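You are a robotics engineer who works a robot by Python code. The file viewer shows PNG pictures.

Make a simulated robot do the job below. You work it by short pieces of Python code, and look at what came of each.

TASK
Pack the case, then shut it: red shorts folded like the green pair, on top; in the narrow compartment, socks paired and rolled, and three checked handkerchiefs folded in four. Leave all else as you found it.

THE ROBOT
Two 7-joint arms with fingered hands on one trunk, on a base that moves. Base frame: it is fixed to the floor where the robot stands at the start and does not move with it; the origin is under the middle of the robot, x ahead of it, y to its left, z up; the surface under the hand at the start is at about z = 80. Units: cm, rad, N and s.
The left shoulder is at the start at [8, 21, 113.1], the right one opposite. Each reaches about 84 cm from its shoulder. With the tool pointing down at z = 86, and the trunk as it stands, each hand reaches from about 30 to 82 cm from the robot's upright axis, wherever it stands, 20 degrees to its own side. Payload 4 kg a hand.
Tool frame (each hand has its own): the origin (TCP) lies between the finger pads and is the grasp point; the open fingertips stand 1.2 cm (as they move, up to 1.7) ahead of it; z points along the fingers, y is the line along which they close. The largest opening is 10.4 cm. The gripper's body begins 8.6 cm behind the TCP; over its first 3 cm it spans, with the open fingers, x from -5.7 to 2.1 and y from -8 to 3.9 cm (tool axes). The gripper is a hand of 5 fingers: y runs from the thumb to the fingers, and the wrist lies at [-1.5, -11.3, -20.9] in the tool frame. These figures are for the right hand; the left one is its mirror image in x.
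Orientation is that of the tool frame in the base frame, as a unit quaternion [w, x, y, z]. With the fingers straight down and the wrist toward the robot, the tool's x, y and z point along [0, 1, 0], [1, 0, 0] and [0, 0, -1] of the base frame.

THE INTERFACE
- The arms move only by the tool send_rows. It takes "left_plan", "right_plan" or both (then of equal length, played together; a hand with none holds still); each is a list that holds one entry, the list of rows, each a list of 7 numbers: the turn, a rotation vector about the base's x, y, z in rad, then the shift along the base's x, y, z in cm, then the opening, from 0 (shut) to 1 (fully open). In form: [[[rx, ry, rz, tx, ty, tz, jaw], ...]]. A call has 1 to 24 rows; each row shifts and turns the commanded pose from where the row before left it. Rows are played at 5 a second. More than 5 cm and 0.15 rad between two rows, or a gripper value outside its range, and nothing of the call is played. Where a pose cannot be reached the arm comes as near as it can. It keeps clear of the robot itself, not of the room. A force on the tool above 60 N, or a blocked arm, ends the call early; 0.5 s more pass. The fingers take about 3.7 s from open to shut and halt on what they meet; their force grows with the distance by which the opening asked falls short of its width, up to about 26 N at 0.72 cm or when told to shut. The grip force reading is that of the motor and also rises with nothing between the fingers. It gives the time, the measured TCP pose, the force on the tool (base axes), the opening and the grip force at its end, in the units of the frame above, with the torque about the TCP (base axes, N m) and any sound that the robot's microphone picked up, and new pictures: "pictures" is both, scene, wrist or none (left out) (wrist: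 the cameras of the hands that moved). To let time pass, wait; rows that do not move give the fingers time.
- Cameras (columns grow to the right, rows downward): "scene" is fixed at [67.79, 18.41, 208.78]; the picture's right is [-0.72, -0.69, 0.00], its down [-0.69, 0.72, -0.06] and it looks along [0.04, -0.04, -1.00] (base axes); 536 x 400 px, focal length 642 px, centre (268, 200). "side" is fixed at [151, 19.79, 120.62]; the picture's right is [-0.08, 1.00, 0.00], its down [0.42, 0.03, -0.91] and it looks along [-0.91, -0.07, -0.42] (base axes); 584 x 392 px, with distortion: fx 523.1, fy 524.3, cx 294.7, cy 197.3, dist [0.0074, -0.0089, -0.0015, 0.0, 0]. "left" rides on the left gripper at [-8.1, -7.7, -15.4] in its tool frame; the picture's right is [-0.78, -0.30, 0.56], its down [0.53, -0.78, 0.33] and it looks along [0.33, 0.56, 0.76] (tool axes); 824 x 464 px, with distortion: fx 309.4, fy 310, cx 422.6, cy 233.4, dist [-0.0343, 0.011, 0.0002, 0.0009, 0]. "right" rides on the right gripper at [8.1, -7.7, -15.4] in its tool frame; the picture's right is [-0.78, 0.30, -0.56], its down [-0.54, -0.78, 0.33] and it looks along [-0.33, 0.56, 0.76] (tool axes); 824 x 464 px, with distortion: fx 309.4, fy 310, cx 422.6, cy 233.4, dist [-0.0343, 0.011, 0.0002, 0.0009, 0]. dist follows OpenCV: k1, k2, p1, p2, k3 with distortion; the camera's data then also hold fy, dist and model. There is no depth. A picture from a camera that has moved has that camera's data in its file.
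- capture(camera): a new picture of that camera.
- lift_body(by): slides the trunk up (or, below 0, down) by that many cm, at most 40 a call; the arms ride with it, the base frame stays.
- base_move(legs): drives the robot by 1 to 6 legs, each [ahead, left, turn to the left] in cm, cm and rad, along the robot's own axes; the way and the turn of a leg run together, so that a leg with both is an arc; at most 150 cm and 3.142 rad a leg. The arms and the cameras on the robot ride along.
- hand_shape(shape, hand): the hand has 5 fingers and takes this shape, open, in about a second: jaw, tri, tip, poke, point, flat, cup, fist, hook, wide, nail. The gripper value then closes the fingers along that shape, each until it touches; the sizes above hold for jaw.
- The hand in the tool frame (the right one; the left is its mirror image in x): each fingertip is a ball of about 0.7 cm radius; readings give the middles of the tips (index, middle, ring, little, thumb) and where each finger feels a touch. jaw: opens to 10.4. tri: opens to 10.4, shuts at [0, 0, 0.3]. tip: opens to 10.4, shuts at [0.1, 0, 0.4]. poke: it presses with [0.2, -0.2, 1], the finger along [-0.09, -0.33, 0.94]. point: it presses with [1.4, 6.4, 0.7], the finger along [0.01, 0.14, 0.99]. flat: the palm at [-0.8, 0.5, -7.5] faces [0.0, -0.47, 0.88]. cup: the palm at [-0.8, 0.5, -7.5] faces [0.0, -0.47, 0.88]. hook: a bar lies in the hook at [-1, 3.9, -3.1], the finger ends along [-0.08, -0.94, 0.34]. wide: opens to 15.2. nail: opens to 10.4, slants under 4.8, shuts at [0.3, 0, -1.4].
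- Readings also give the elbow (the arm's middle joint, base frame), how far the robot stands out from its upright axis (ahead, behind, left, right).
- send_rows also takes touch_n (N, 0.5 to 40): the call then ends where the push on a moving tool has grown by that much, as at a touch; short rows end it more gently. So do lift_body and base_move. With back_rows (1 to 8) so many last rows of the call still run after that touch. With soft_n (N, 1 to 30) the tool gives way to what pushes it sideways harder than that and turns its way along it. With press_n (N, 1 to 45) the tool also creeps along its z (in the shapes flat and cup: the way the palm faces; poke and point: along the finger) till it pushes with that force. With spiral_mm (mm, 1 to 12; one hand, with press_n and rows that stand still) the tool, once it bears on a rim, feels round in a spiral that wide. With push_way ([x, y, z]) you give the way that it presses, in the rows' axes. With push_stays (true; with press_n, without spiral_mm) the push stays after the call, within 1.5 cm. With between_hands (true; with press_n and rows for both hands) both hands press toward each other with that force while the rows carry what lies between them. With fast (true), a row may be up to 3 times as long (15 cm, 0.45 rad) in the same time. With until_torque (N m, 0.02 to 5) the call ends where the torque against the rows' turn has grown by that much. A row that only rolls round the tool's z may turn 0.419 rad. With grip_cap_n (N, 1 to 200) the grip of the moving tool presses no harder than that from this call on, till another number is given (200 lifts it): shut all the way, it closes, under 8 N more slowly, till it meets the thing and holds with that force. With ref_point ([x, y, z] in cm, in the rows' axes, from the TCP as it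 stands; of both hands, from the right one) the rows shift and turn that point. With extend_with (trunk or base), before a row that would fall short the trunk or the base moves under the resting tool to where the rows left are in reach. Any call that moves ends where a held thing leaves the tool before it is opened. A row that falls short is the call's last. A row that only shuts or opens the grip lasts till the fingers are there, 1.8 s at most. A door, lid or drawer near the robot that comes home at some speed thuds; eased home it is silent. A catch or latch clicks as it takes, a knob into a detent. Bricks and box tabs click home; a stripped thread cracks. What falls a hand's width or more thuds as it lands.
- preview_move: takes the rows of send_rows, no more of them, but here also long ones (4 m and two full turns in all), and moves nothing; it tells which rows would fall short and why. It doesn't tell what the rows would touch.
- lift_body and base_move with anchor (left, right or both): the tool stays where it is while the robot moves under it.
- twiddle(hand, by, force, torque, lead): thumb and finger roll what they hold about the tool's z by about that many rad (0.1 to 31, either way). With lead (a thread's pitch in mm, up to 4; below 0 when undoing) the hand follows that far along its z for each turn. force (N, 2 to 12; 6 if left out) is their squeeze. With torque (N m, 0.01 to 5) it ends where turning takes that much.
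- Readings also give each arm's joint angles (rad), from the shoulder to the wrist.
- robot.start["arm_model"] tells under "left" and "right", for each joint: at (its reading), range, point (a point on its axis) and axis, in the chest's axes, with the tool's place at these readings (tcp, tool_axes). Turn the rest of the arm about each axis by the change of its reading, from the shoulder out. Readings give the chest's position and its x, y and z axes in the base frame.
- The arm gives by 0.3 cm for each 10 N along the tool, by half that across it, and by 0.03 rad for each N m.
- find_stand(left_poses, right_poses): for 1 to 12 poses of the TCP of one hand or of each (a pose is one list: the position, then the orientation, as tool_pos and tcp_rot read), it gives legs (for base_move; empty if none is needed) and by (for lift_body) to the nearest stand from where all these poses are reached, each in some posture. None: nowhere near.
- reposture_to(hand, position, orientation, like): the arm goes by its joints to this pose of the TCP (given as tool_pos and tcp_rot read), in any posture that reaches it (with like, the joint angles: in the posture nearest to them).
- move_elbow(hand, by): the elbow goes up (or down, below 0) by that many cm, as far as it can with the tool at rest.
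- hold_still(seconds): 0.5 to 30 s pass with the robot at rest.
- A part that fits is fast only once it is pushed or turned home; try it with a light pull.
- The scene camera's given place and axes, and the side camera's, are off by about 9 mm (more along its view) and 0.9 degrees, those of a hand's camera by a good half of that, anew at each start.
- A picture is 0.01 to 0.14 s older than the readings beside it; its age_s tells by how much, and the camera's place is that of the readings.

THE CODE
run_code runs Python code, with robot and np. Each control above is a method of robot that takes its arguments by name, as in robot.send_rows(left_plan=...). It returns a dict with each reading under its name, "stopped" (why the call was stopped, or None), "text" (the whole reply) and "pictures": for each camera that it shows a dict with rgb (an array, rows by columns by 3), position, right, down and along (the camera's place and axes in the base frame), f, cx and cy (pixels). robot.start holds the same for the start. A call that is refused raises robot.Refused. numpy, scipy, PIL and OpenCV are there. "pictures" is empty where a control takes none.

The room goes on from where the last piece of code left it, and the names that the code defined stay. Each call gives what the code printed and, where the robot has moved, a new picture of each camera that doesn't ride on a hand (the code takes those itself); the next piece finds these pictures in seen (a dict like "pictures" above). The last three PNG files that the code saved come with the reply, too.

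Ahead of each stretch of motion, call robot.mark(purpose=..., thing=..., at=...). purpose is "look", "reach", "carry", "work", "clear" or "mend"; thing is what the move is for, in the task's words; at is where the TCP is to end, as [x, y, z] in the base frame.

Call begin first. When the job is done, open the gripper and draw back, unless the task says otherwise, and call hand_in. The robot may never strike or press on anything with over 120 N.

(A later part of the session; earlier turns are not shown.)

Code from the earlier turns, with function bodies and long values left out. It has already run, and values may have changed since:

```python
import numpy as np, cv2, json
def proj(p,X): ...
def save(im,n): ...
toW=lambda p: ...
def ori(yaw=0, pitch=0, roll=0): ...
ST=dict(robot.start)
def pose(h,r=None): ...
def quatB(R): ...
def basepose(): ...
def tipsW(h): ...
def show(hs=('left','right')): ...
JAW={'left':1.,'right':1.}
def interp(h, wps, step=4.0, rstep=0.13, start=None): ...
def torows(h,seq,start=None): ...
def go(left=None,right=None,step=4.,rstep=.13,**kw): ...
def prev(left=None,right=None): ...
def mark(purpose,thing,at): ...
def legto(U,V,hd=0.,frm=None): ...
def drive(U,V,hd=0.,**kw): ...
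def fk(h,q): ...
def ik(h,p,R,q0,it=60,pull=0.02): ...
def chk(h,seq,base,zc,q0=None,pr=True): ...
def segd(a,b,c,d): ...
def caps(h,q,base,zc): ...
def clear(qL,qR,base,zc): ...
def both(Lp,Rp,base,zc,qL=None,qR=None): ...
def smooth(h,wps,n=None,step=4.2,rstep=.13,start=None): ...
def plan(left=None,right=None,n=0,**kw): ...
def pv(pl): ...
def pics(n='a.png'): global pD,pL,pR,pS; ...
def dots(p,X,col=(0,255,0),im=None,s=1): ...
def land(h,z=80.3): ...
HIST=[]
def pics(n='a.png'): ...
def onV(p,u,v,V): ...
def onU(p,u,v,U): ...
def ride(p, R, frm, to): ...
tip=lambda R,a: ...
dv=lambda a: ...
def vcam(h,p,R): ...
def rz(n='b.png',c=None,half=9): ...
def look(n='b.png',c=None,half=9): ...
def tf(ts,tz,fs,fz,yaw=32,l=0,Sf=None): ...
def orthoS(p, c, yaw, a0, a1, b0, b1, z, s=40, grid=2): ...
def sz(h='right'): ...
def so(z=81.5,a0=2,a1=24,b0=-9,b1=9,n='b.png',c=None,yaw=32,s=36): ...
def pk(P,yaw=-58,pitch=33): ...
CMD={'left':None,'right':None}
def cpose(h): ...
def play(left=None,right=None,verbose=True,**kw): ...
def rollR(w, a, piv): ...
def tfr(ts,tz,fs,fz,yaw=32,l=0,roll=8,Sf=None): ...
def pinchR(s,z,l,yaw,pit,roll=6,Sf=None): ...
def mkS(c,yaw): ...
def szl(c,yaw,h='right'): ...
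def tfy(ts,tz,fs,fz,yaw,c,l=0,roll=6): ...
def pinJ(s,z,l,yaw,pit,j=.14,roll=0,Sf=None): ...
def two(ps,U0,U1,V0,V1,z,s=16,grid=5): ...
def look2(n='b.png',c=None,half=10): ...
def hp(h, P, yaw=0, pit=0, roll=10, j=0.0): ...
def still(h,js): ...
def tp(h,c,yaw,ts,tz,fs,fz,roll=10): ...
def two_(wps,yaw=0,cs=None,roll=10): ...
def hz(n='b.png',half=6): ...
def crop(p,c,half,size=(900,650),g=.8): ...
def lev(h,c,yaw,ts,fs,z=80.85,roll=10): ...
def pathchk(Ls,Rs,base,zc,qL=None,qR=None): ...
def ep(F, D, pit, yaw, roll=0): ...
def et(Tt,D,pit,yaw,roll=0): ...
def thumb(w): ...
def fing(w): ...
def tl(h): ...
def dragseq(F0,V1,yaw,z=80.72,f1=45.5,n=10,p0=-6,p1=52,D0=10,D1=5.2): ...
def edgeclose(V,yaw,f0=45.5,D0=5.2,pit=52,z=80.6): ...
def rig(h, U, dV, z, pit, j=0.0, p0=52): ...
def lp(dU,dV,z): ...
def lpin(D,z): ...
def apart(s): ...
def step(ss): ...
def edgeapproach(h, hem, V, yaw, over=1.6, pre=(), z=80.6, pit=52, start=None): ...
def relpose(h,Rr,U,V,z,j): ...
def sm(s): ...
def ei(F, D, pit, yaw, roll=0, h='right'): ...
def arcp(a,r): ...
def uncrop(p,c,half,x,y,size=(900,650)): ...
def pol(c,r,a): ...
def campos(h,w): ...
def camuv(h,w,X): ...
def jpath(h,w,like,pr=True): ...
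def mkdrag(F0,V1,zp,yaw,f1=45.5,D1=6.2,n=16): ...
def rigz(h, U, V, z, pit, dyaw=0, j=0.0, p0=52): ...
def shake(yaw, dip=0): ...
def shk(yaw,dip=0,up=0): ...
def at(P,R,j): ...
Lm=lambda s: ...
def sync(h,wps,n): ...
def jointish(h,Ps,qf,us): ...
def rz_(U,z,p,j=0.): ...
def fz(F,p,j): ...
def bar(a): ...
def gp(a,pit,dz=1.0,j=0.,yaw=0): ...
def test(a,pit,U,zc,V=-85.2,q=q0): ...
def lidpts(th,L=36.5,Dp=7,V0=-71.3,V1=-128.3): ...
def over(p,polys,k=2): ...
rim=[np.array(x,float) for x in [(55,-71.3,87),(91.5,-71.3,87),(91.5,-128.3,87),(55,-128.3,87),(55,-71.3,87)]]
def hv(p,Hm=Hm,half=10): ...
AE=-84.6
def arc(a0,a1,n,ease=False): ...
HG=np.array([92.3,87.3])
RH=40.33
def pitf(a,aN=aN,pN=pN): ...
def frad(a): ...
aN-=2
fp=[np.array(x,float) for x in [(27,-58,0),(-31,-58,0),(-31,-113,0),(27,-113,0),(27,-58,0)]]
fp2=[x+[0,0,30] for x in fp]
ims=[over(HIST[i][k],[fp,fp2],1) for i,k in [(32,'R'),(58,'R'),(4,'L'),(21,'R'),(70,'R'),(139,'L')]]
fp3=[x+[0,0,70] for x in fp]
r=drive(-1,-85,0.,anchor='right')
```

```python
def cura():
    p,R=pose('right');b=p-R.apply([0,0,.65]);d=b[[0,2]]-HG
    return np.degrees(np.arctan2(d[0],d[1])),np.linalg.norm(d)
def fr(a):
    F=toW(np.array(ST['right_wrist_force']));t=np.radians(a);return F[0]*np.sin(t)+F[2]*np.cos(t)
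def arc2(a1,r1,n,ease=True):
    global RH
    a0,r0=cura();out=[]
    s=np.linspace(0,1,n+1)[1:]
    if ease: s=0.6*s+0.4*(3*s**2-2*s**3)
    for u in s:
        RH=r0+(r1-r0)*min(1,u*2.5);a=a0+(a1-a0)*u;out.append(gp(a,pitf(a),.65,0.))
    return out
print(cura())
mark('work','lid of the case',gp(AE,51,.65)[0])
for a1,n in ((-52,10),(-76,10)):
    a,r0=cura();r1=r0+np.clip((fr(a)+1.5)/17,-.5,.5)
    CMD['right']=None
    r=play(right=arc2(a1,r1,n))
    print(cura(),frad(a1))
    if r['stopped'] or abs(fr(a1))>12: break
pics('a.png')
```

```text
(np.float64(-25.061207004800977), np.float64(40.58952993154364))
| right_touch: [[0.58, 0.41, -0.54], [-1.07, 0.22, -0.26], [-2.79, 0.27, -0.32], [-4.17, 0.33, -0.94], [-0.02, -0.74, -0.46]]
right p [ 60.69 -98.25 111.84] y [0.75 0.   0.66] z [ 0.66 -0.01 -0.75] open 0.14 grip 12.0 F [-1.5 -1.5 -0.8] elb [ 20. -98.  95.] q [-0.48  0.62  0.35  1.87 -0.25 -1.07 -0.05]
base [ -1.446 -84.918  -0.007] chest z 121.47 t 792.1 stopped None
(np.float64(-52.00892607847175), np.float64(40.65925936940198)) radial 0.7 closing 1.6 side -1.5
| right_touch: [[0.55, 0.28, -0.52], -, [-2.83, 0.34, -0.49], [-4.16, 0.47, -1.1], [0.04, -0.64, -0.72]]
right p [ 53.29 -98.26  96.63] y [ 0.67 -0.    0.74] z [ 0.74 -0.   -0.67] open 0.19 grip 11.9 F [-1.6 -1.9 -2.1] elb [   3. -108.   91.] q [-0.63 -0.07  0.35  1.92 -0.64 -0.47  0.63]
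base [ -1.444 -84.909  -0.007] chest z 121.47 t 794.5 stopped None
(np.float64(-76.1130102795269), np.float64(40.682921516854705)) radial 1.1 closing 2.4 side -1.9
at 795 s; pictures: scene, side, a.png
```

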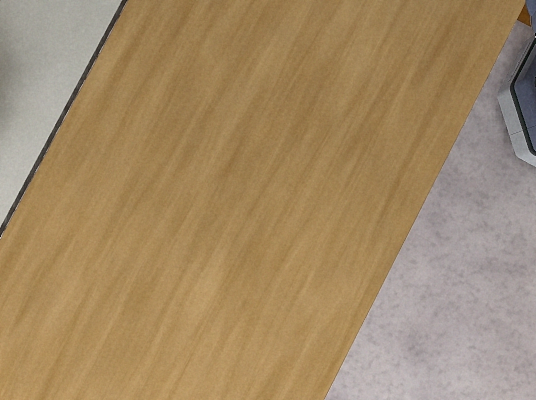

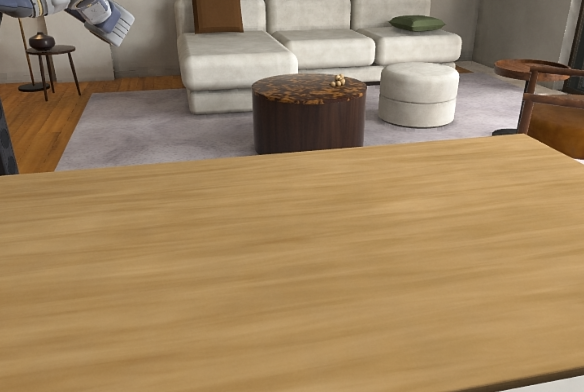

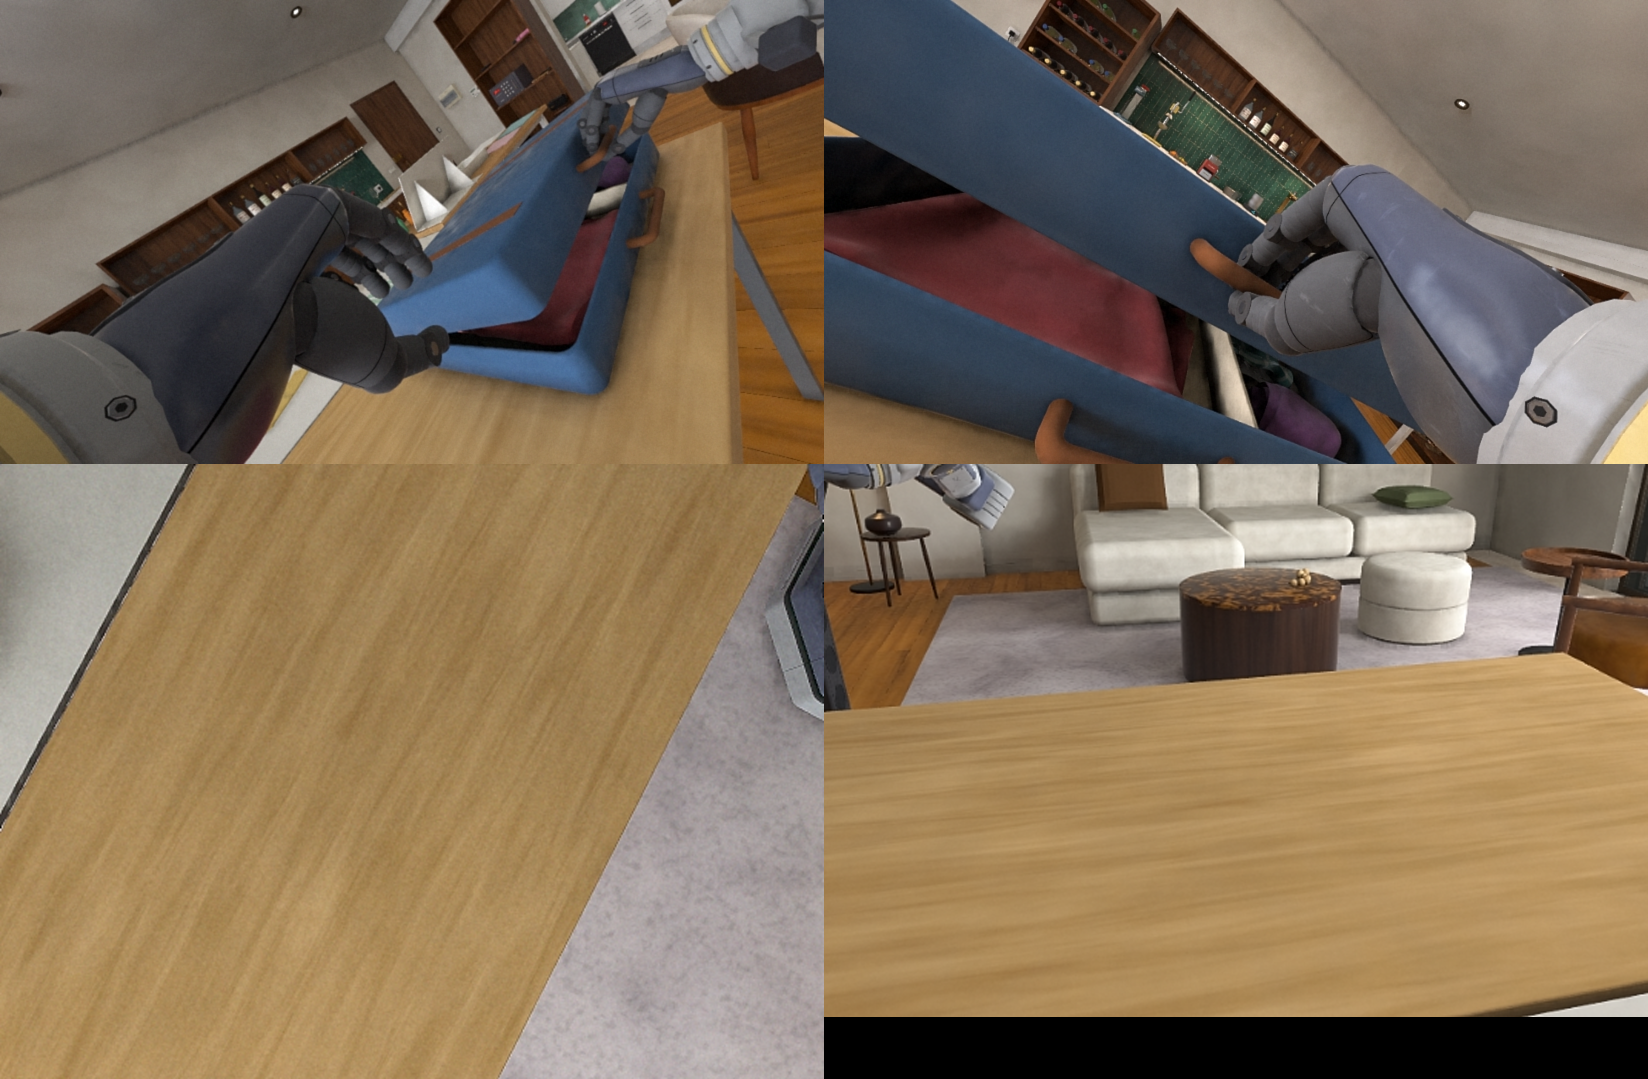

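```python
CMD['right']=None
a,r0=cura()
seq=arc2(-86.3,r0,14,False)
pv({'right':seq})
r=play(right=seq,touch_n=7)
print(cura(),frad(-85))
pics('a.png')
save(np.hstack([crop(pL,[55,-85,88],22,(900,700)),crop(pR,[54.5,-92,88],14,(900,700))]),'b.png')
```

```text
14 rows: every row is in reach
right fingertips at the last pose, as now bent (base frame): [[78.6, -77.9, 89.6], [79.1, -79.5, 89.7], [79.4, -81.1, 90.1], [79.0, -82.8, 90.9], [78.0, -78.8, 88.6]]
STOPPED stopped in row 14 (right hand): the force on the tool changed by as much as was asked; the commanded pose now lies on the row's line, as far along as the tool got
| right_touch: [[0.54, 0.33, -0.46], -, [-2.82, 0.34, -0.62], [-4.32, 0.61, -1.17], [0.08, -0.55, -0.69]] | stopped in row 14 (right hand): the force on the tool changed by as much as was asked; the commanded pose now lies on the row's line, as far along as the tool got
right p [ 52.27 -98.14  90.32] y [0.63 0.   0.78] z [ 0.78  0.   -0.63] open 0.05 grip 11.7 F [ 1.1 -1.6 -1.6] elb [   0. -109.   92.] q [-0.54 -0.17  0.22  1.75 -1.4  -0.31  1.44]
base [ -1.444 -84.909  -0.007] chest z 121.46 t 798.1 stopped stopped in row 14 (right hand): the force on the tool changed by as much as was asked; the commanded pose now lies on the row's line, as far along as the tool got
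(np.float64(-85.16771612985606), np.float64(40.680641629587264)) radial -1.2 closing 1.5 side -1.6
at 798 s; pictures: scene, side, a.png, b.png
```

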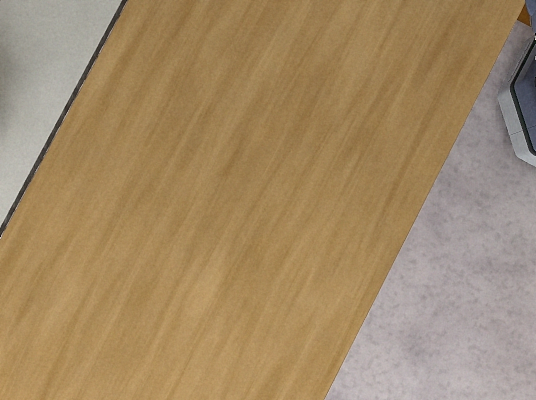

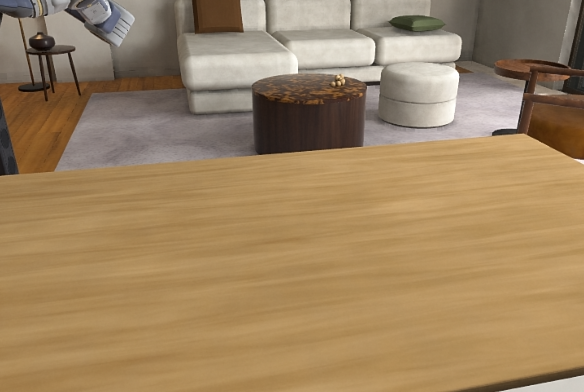

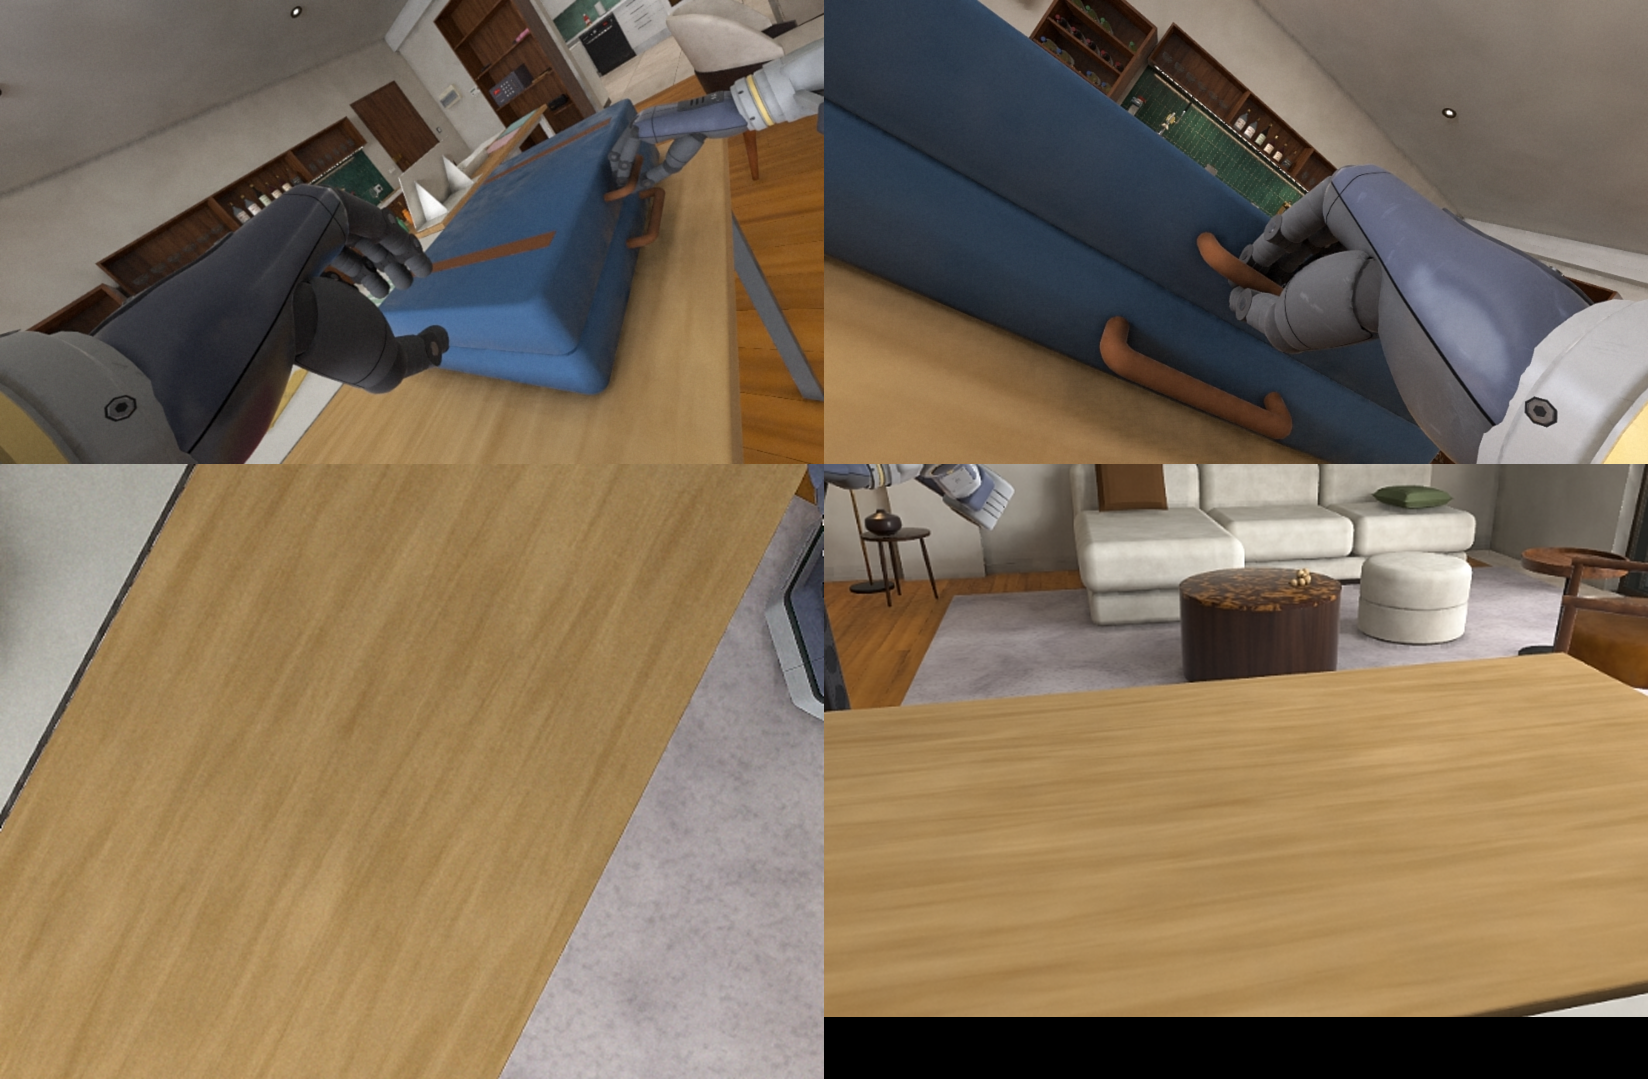

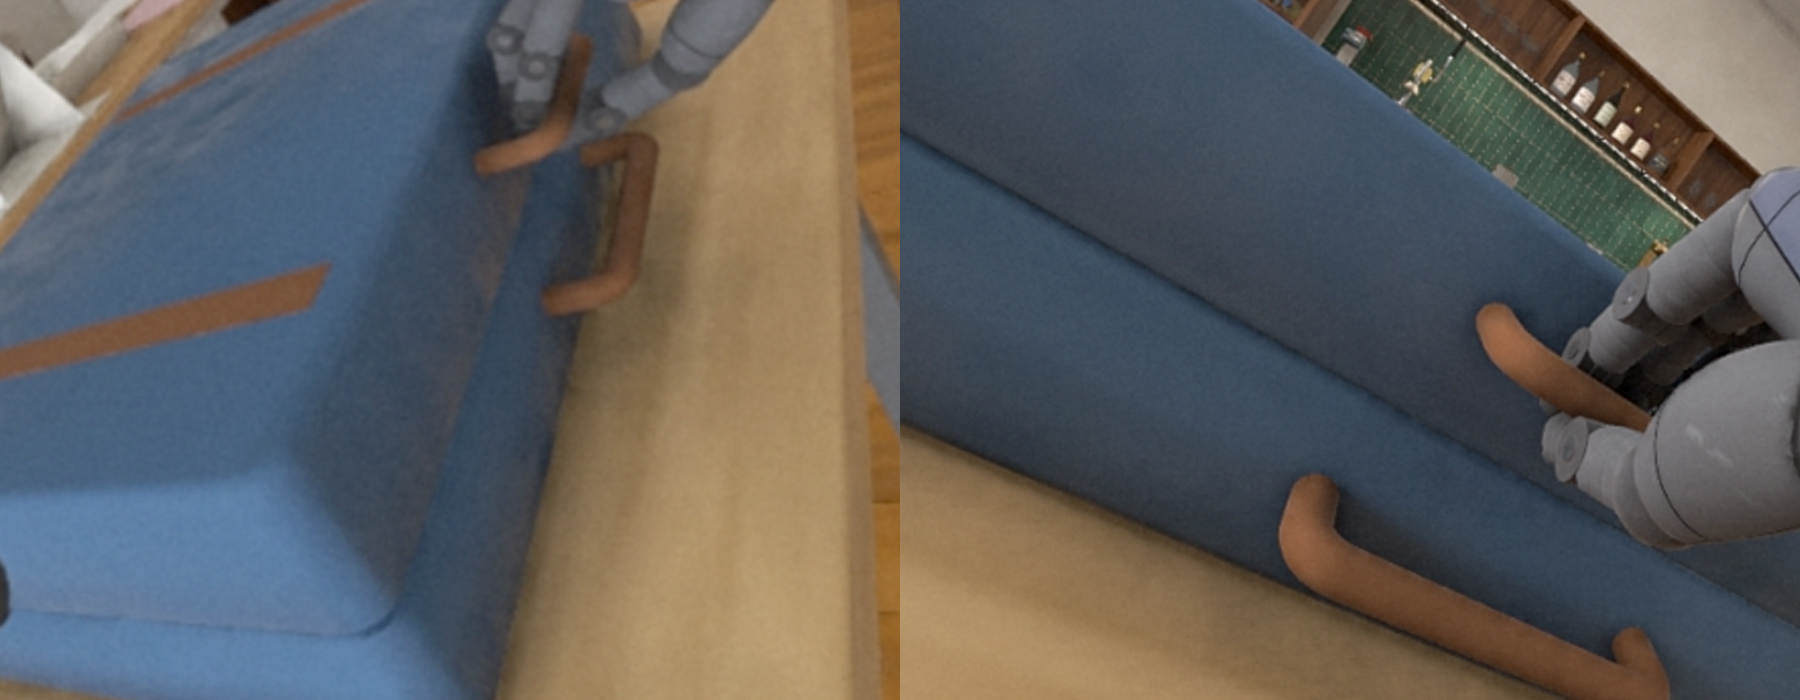

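```python
CMD['right']=None;CMD['left']=None
p,R=pose('right');zt=R.apply([0,0,1])
endp=np.array([46.,-101,106])
op=[(p-zt*.15,R,.26),(p-zt*.3,R,.26),(p-zt*.35,R,.26),(p-zt*.4,R,.26)]
out=smooth('right',[(p-zt*2.2,R,.28),(p-zt*5,ori(0,48),.4),(endp,ori(0,28),.9)],start=op[-1],step=2.6)
r=pv({'right':op+out})
if 'every row' in r['text']:
    mark('clear','lid of the case',endp)
    r=play(right=op)
    print(ST['right_fingertips'],r.get('right_touch'))
```

```text
11 rows: every row is in reach
right fingertips at the last pose, as now bent (base frame): [[73.6, -82.4, 105.7], [73.8, -84.1, 105.8], [74.5, -85.5, 106.2], [74.7, -87.2, 107.3], [72.7, -83.3, 105.3]]
| right_touch: [-, [-1.05, 3.91, 0.0], -, -, -]
right p [ 52.07 -97.86  90.44] y [ 0.62 -0.    0.78] z [ 0.78  0.01 -0.62] open 2.69 grip 0.0 F [-0.2 -0.3 -1.5] elb [   0. -109.   92.] q [-0.54 -0.18  0.21  1.75 -1.43 -0.32  1.48]
base [ -1.444 -84.909  -0.007] chest z 121.47 t 800.1 stopped None
[[0.62, 2.08, 0.37], [-1.15, 1.98, 0.37], [-2.66, 2.11, 0.01], [-4.27, 2.26, -1.2], [-0.01, -2.24, 0.34]] [None, [-1.05, 3.91, 0.0], None, None, None]
at 800 s; pictures: scene, side
```

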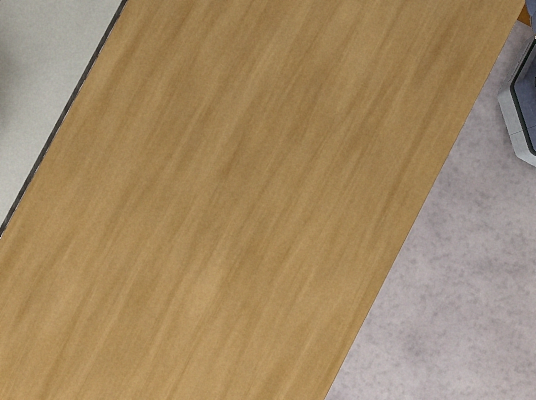

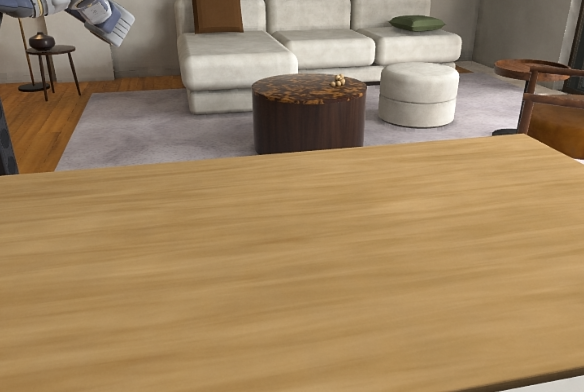

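```python
CMD['right']=None
out=smooth('right',[(p-zt*2.6,R,.26),(p-zt*5,ori(0,48),.32),(endp,ori(0,28),.8)],step=2.2)
pl_,Rl_=pose('left')
Ls=[(pl_,Rl_,JAW['left']+(.8-JAW['left'])*(i+1)/len(out)) for i in range(len(out))]
r=pv({'right':out})
if 'every row' in r['text']:
    r=play(right=out,left=Ls)
pics('a.png')
shut=lidpts(-90)
save(np.vstack([over(pL,[rim]),over(pR,[rim])]),'b.png')
```

```text
9 rows: every row is in reach
right fingertips at the last pose, as now bent (base frame): [[74.9, -82.3, 106.6], [75.3, -83.9, 106.6], [75.7, -85.5, 107.0], [75.8, -87.1, 108.1], [71.4, -83.9, 104.7]]
left p [ 51.04 -60.47 105.89] y [ 0.43 -0.63  0.64] z [ 0.36 -0.53 -0.77] open 8.33 grip 0.1 F [-0.1  0.8  0.8] elb [ 11. -39. 104.] q [ 1.32  1.   -1.19  1.54  2.09 -1.08 -1.09]
right p [  46.   -100.93  105.97] y [0.88 0.   0.47] z [ 0.47 -0.   -0.88] open 8.45 grip 0.1 F [-0.1  1.3 -0.5] elb [  13. -101.   92.] q [-0.57  0.32  0.42  2.33 -0.2  -1.48 -0.04]
base [ -1.444 -84.909  -0.007] chest z 121.47 t 802.6 stopped None
at 803 s; pictures: scene, side, a.png, b.png
```

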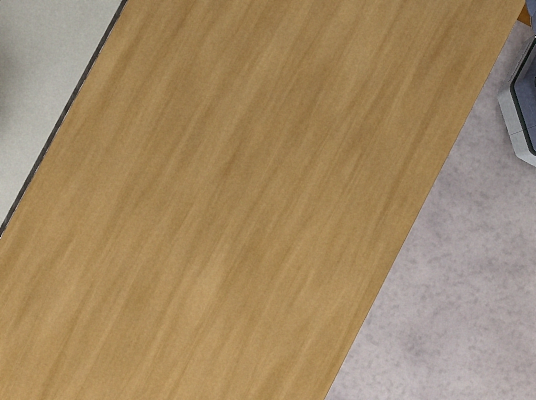

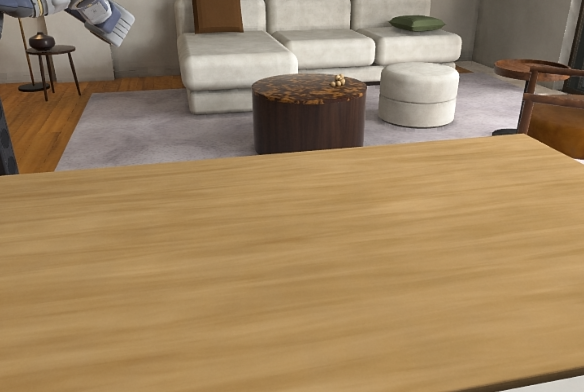

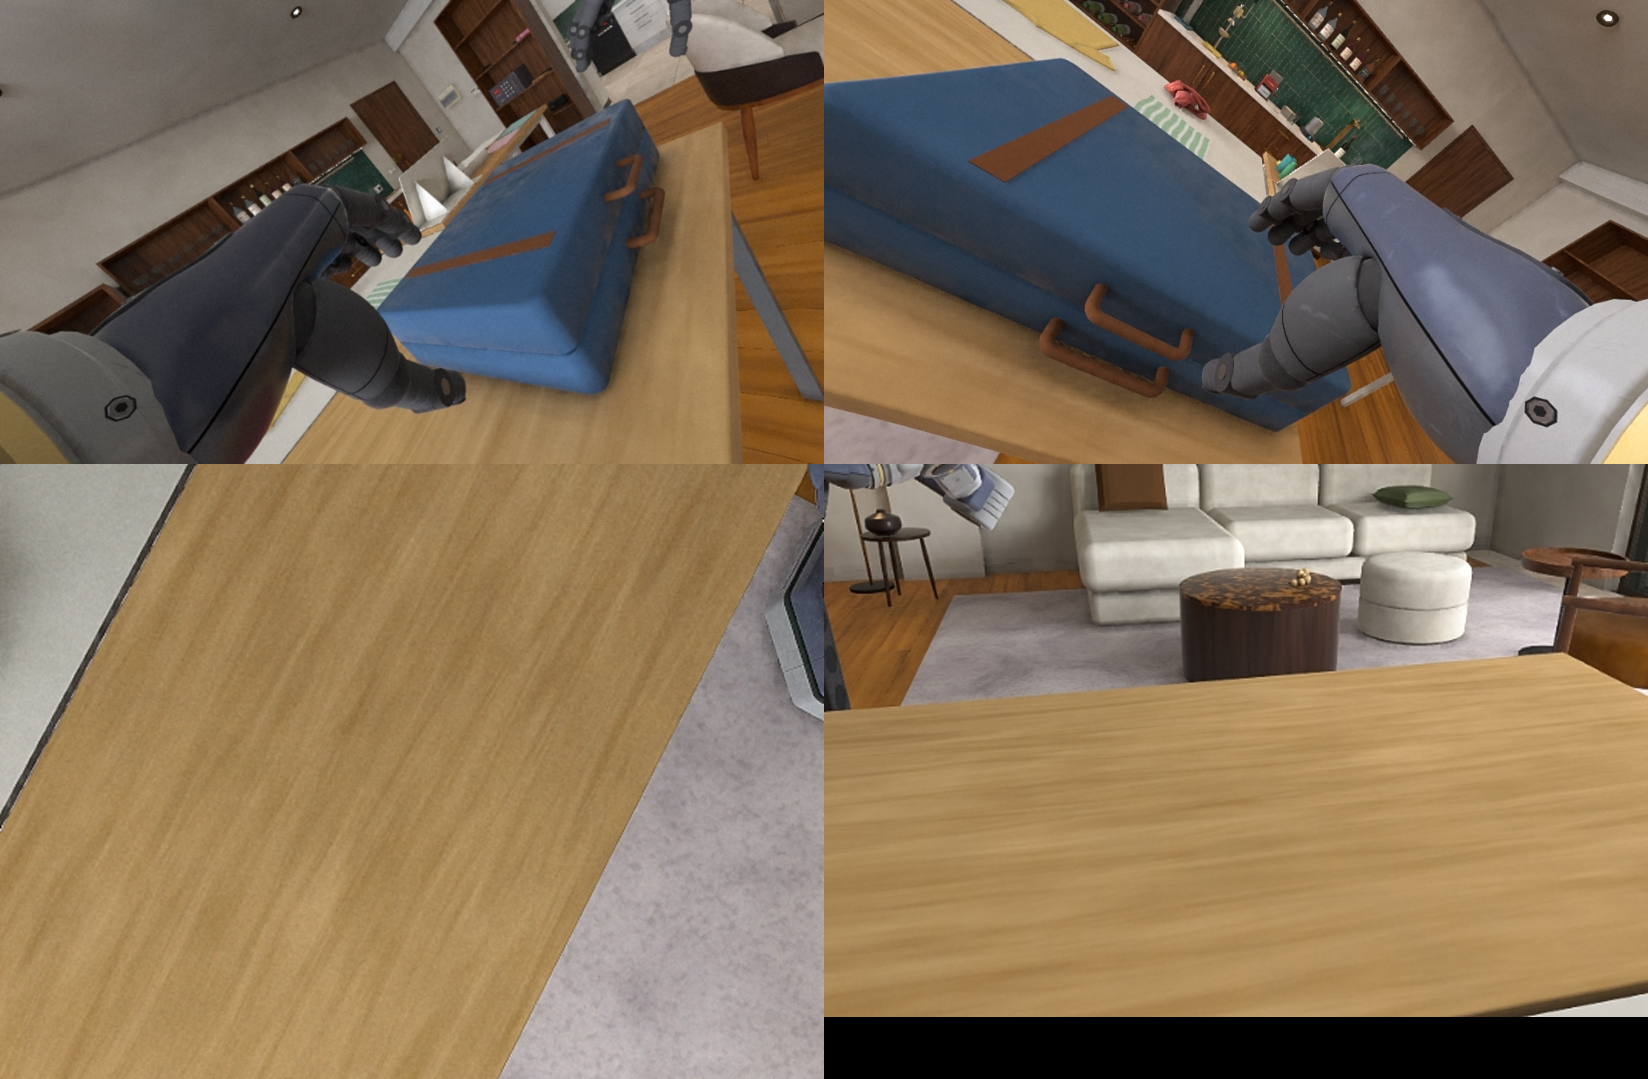

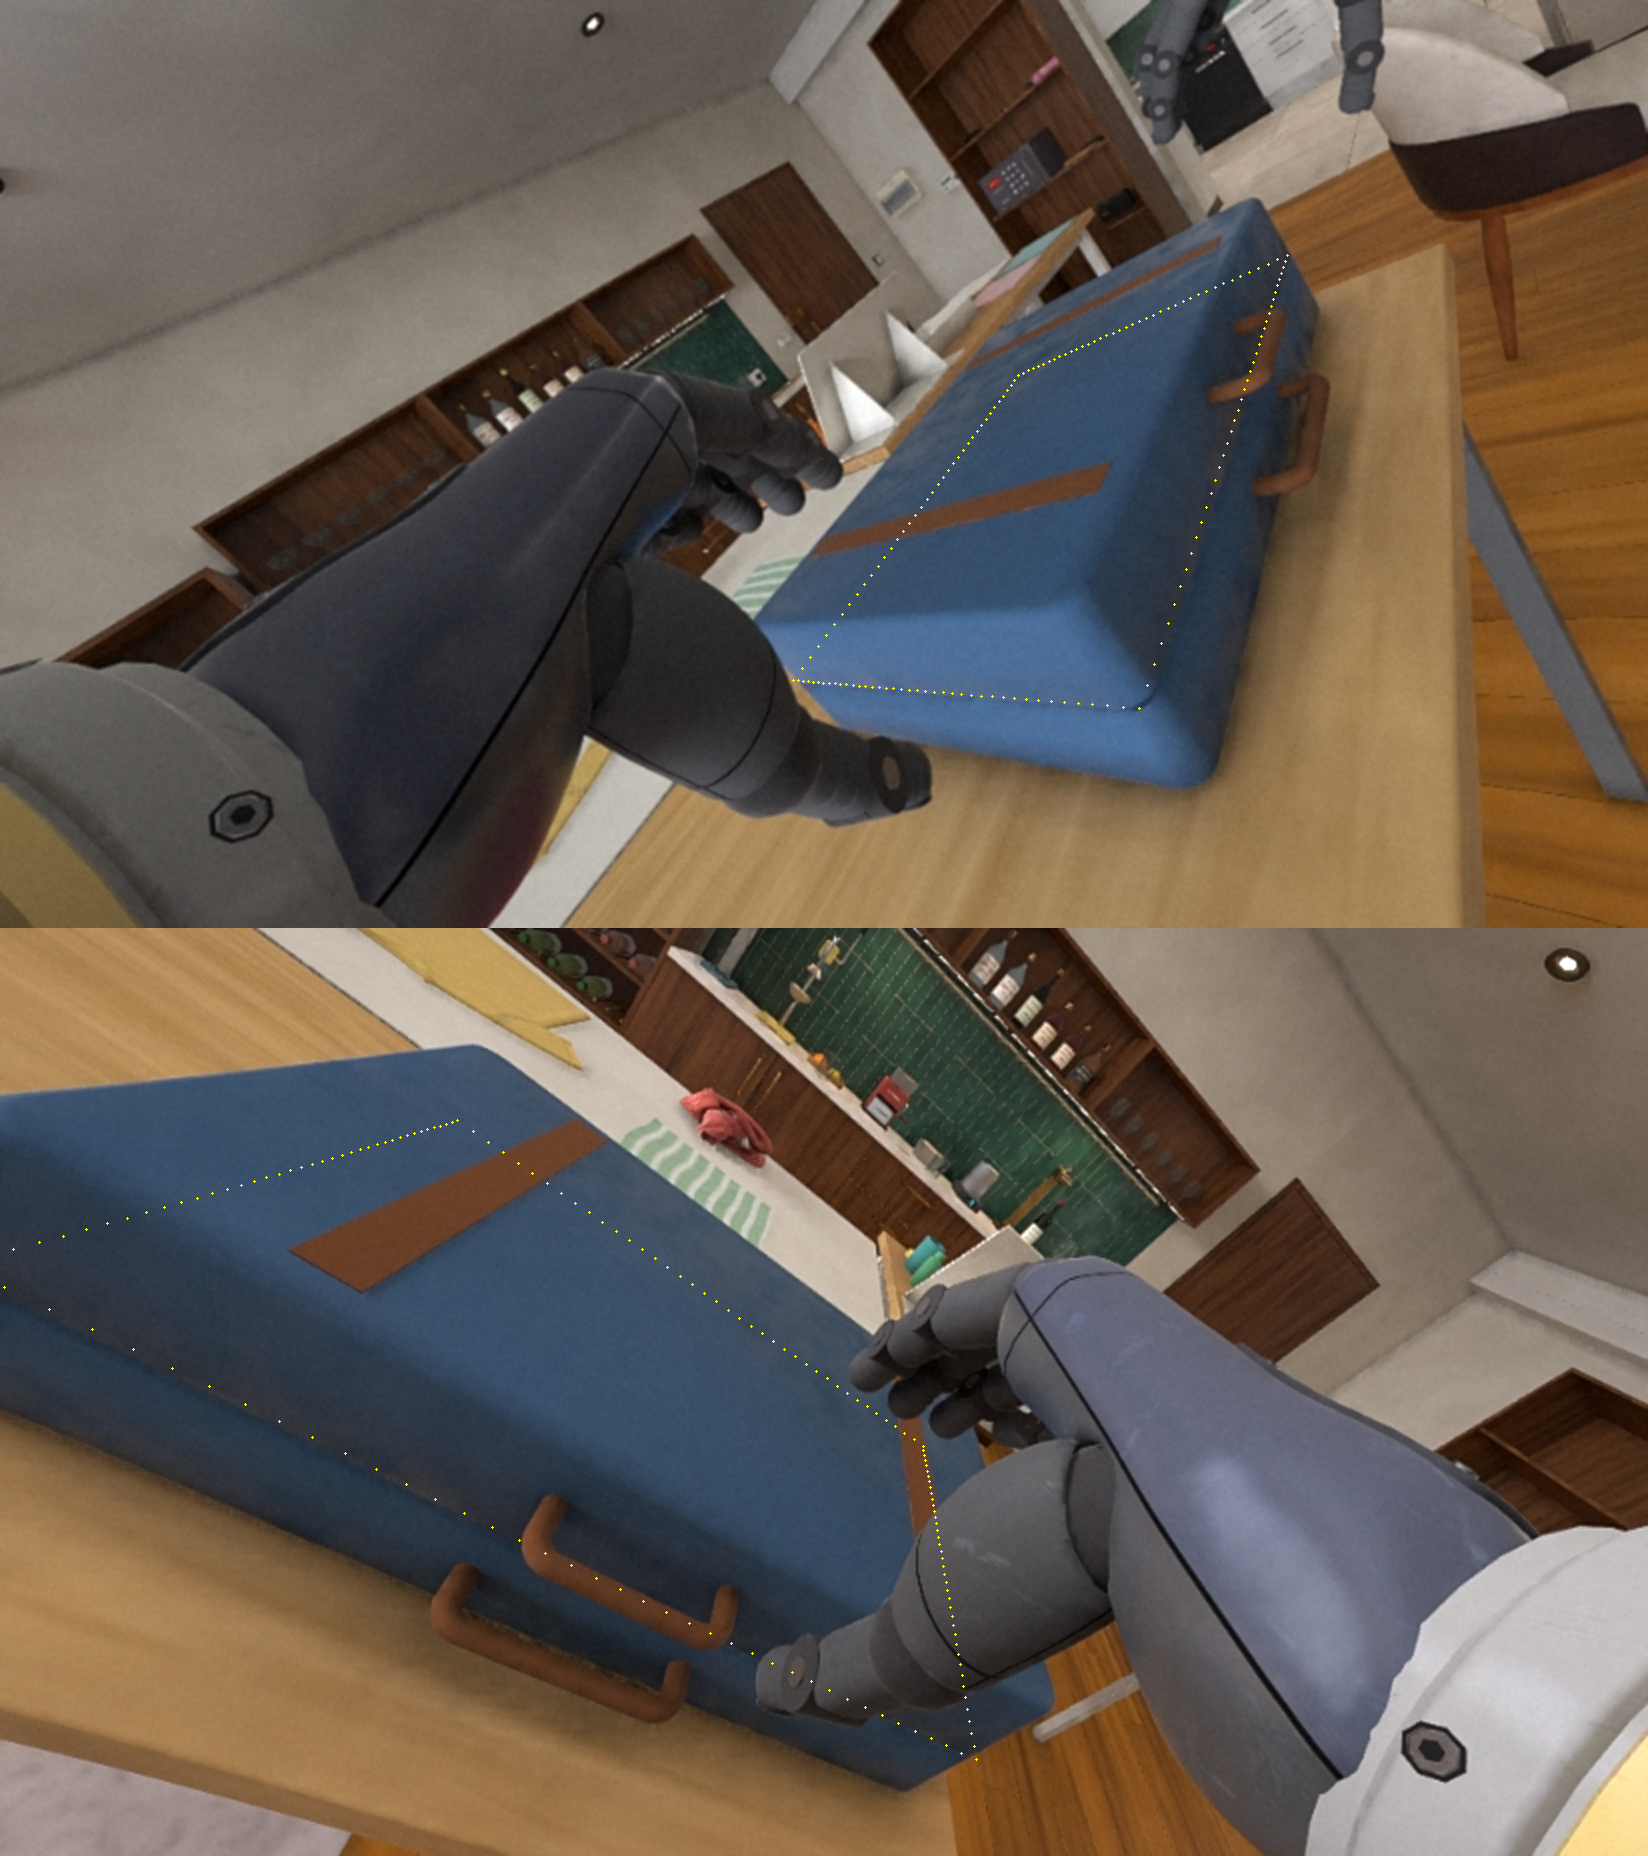

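Request:
hand_in()

```text
Handed in.
```

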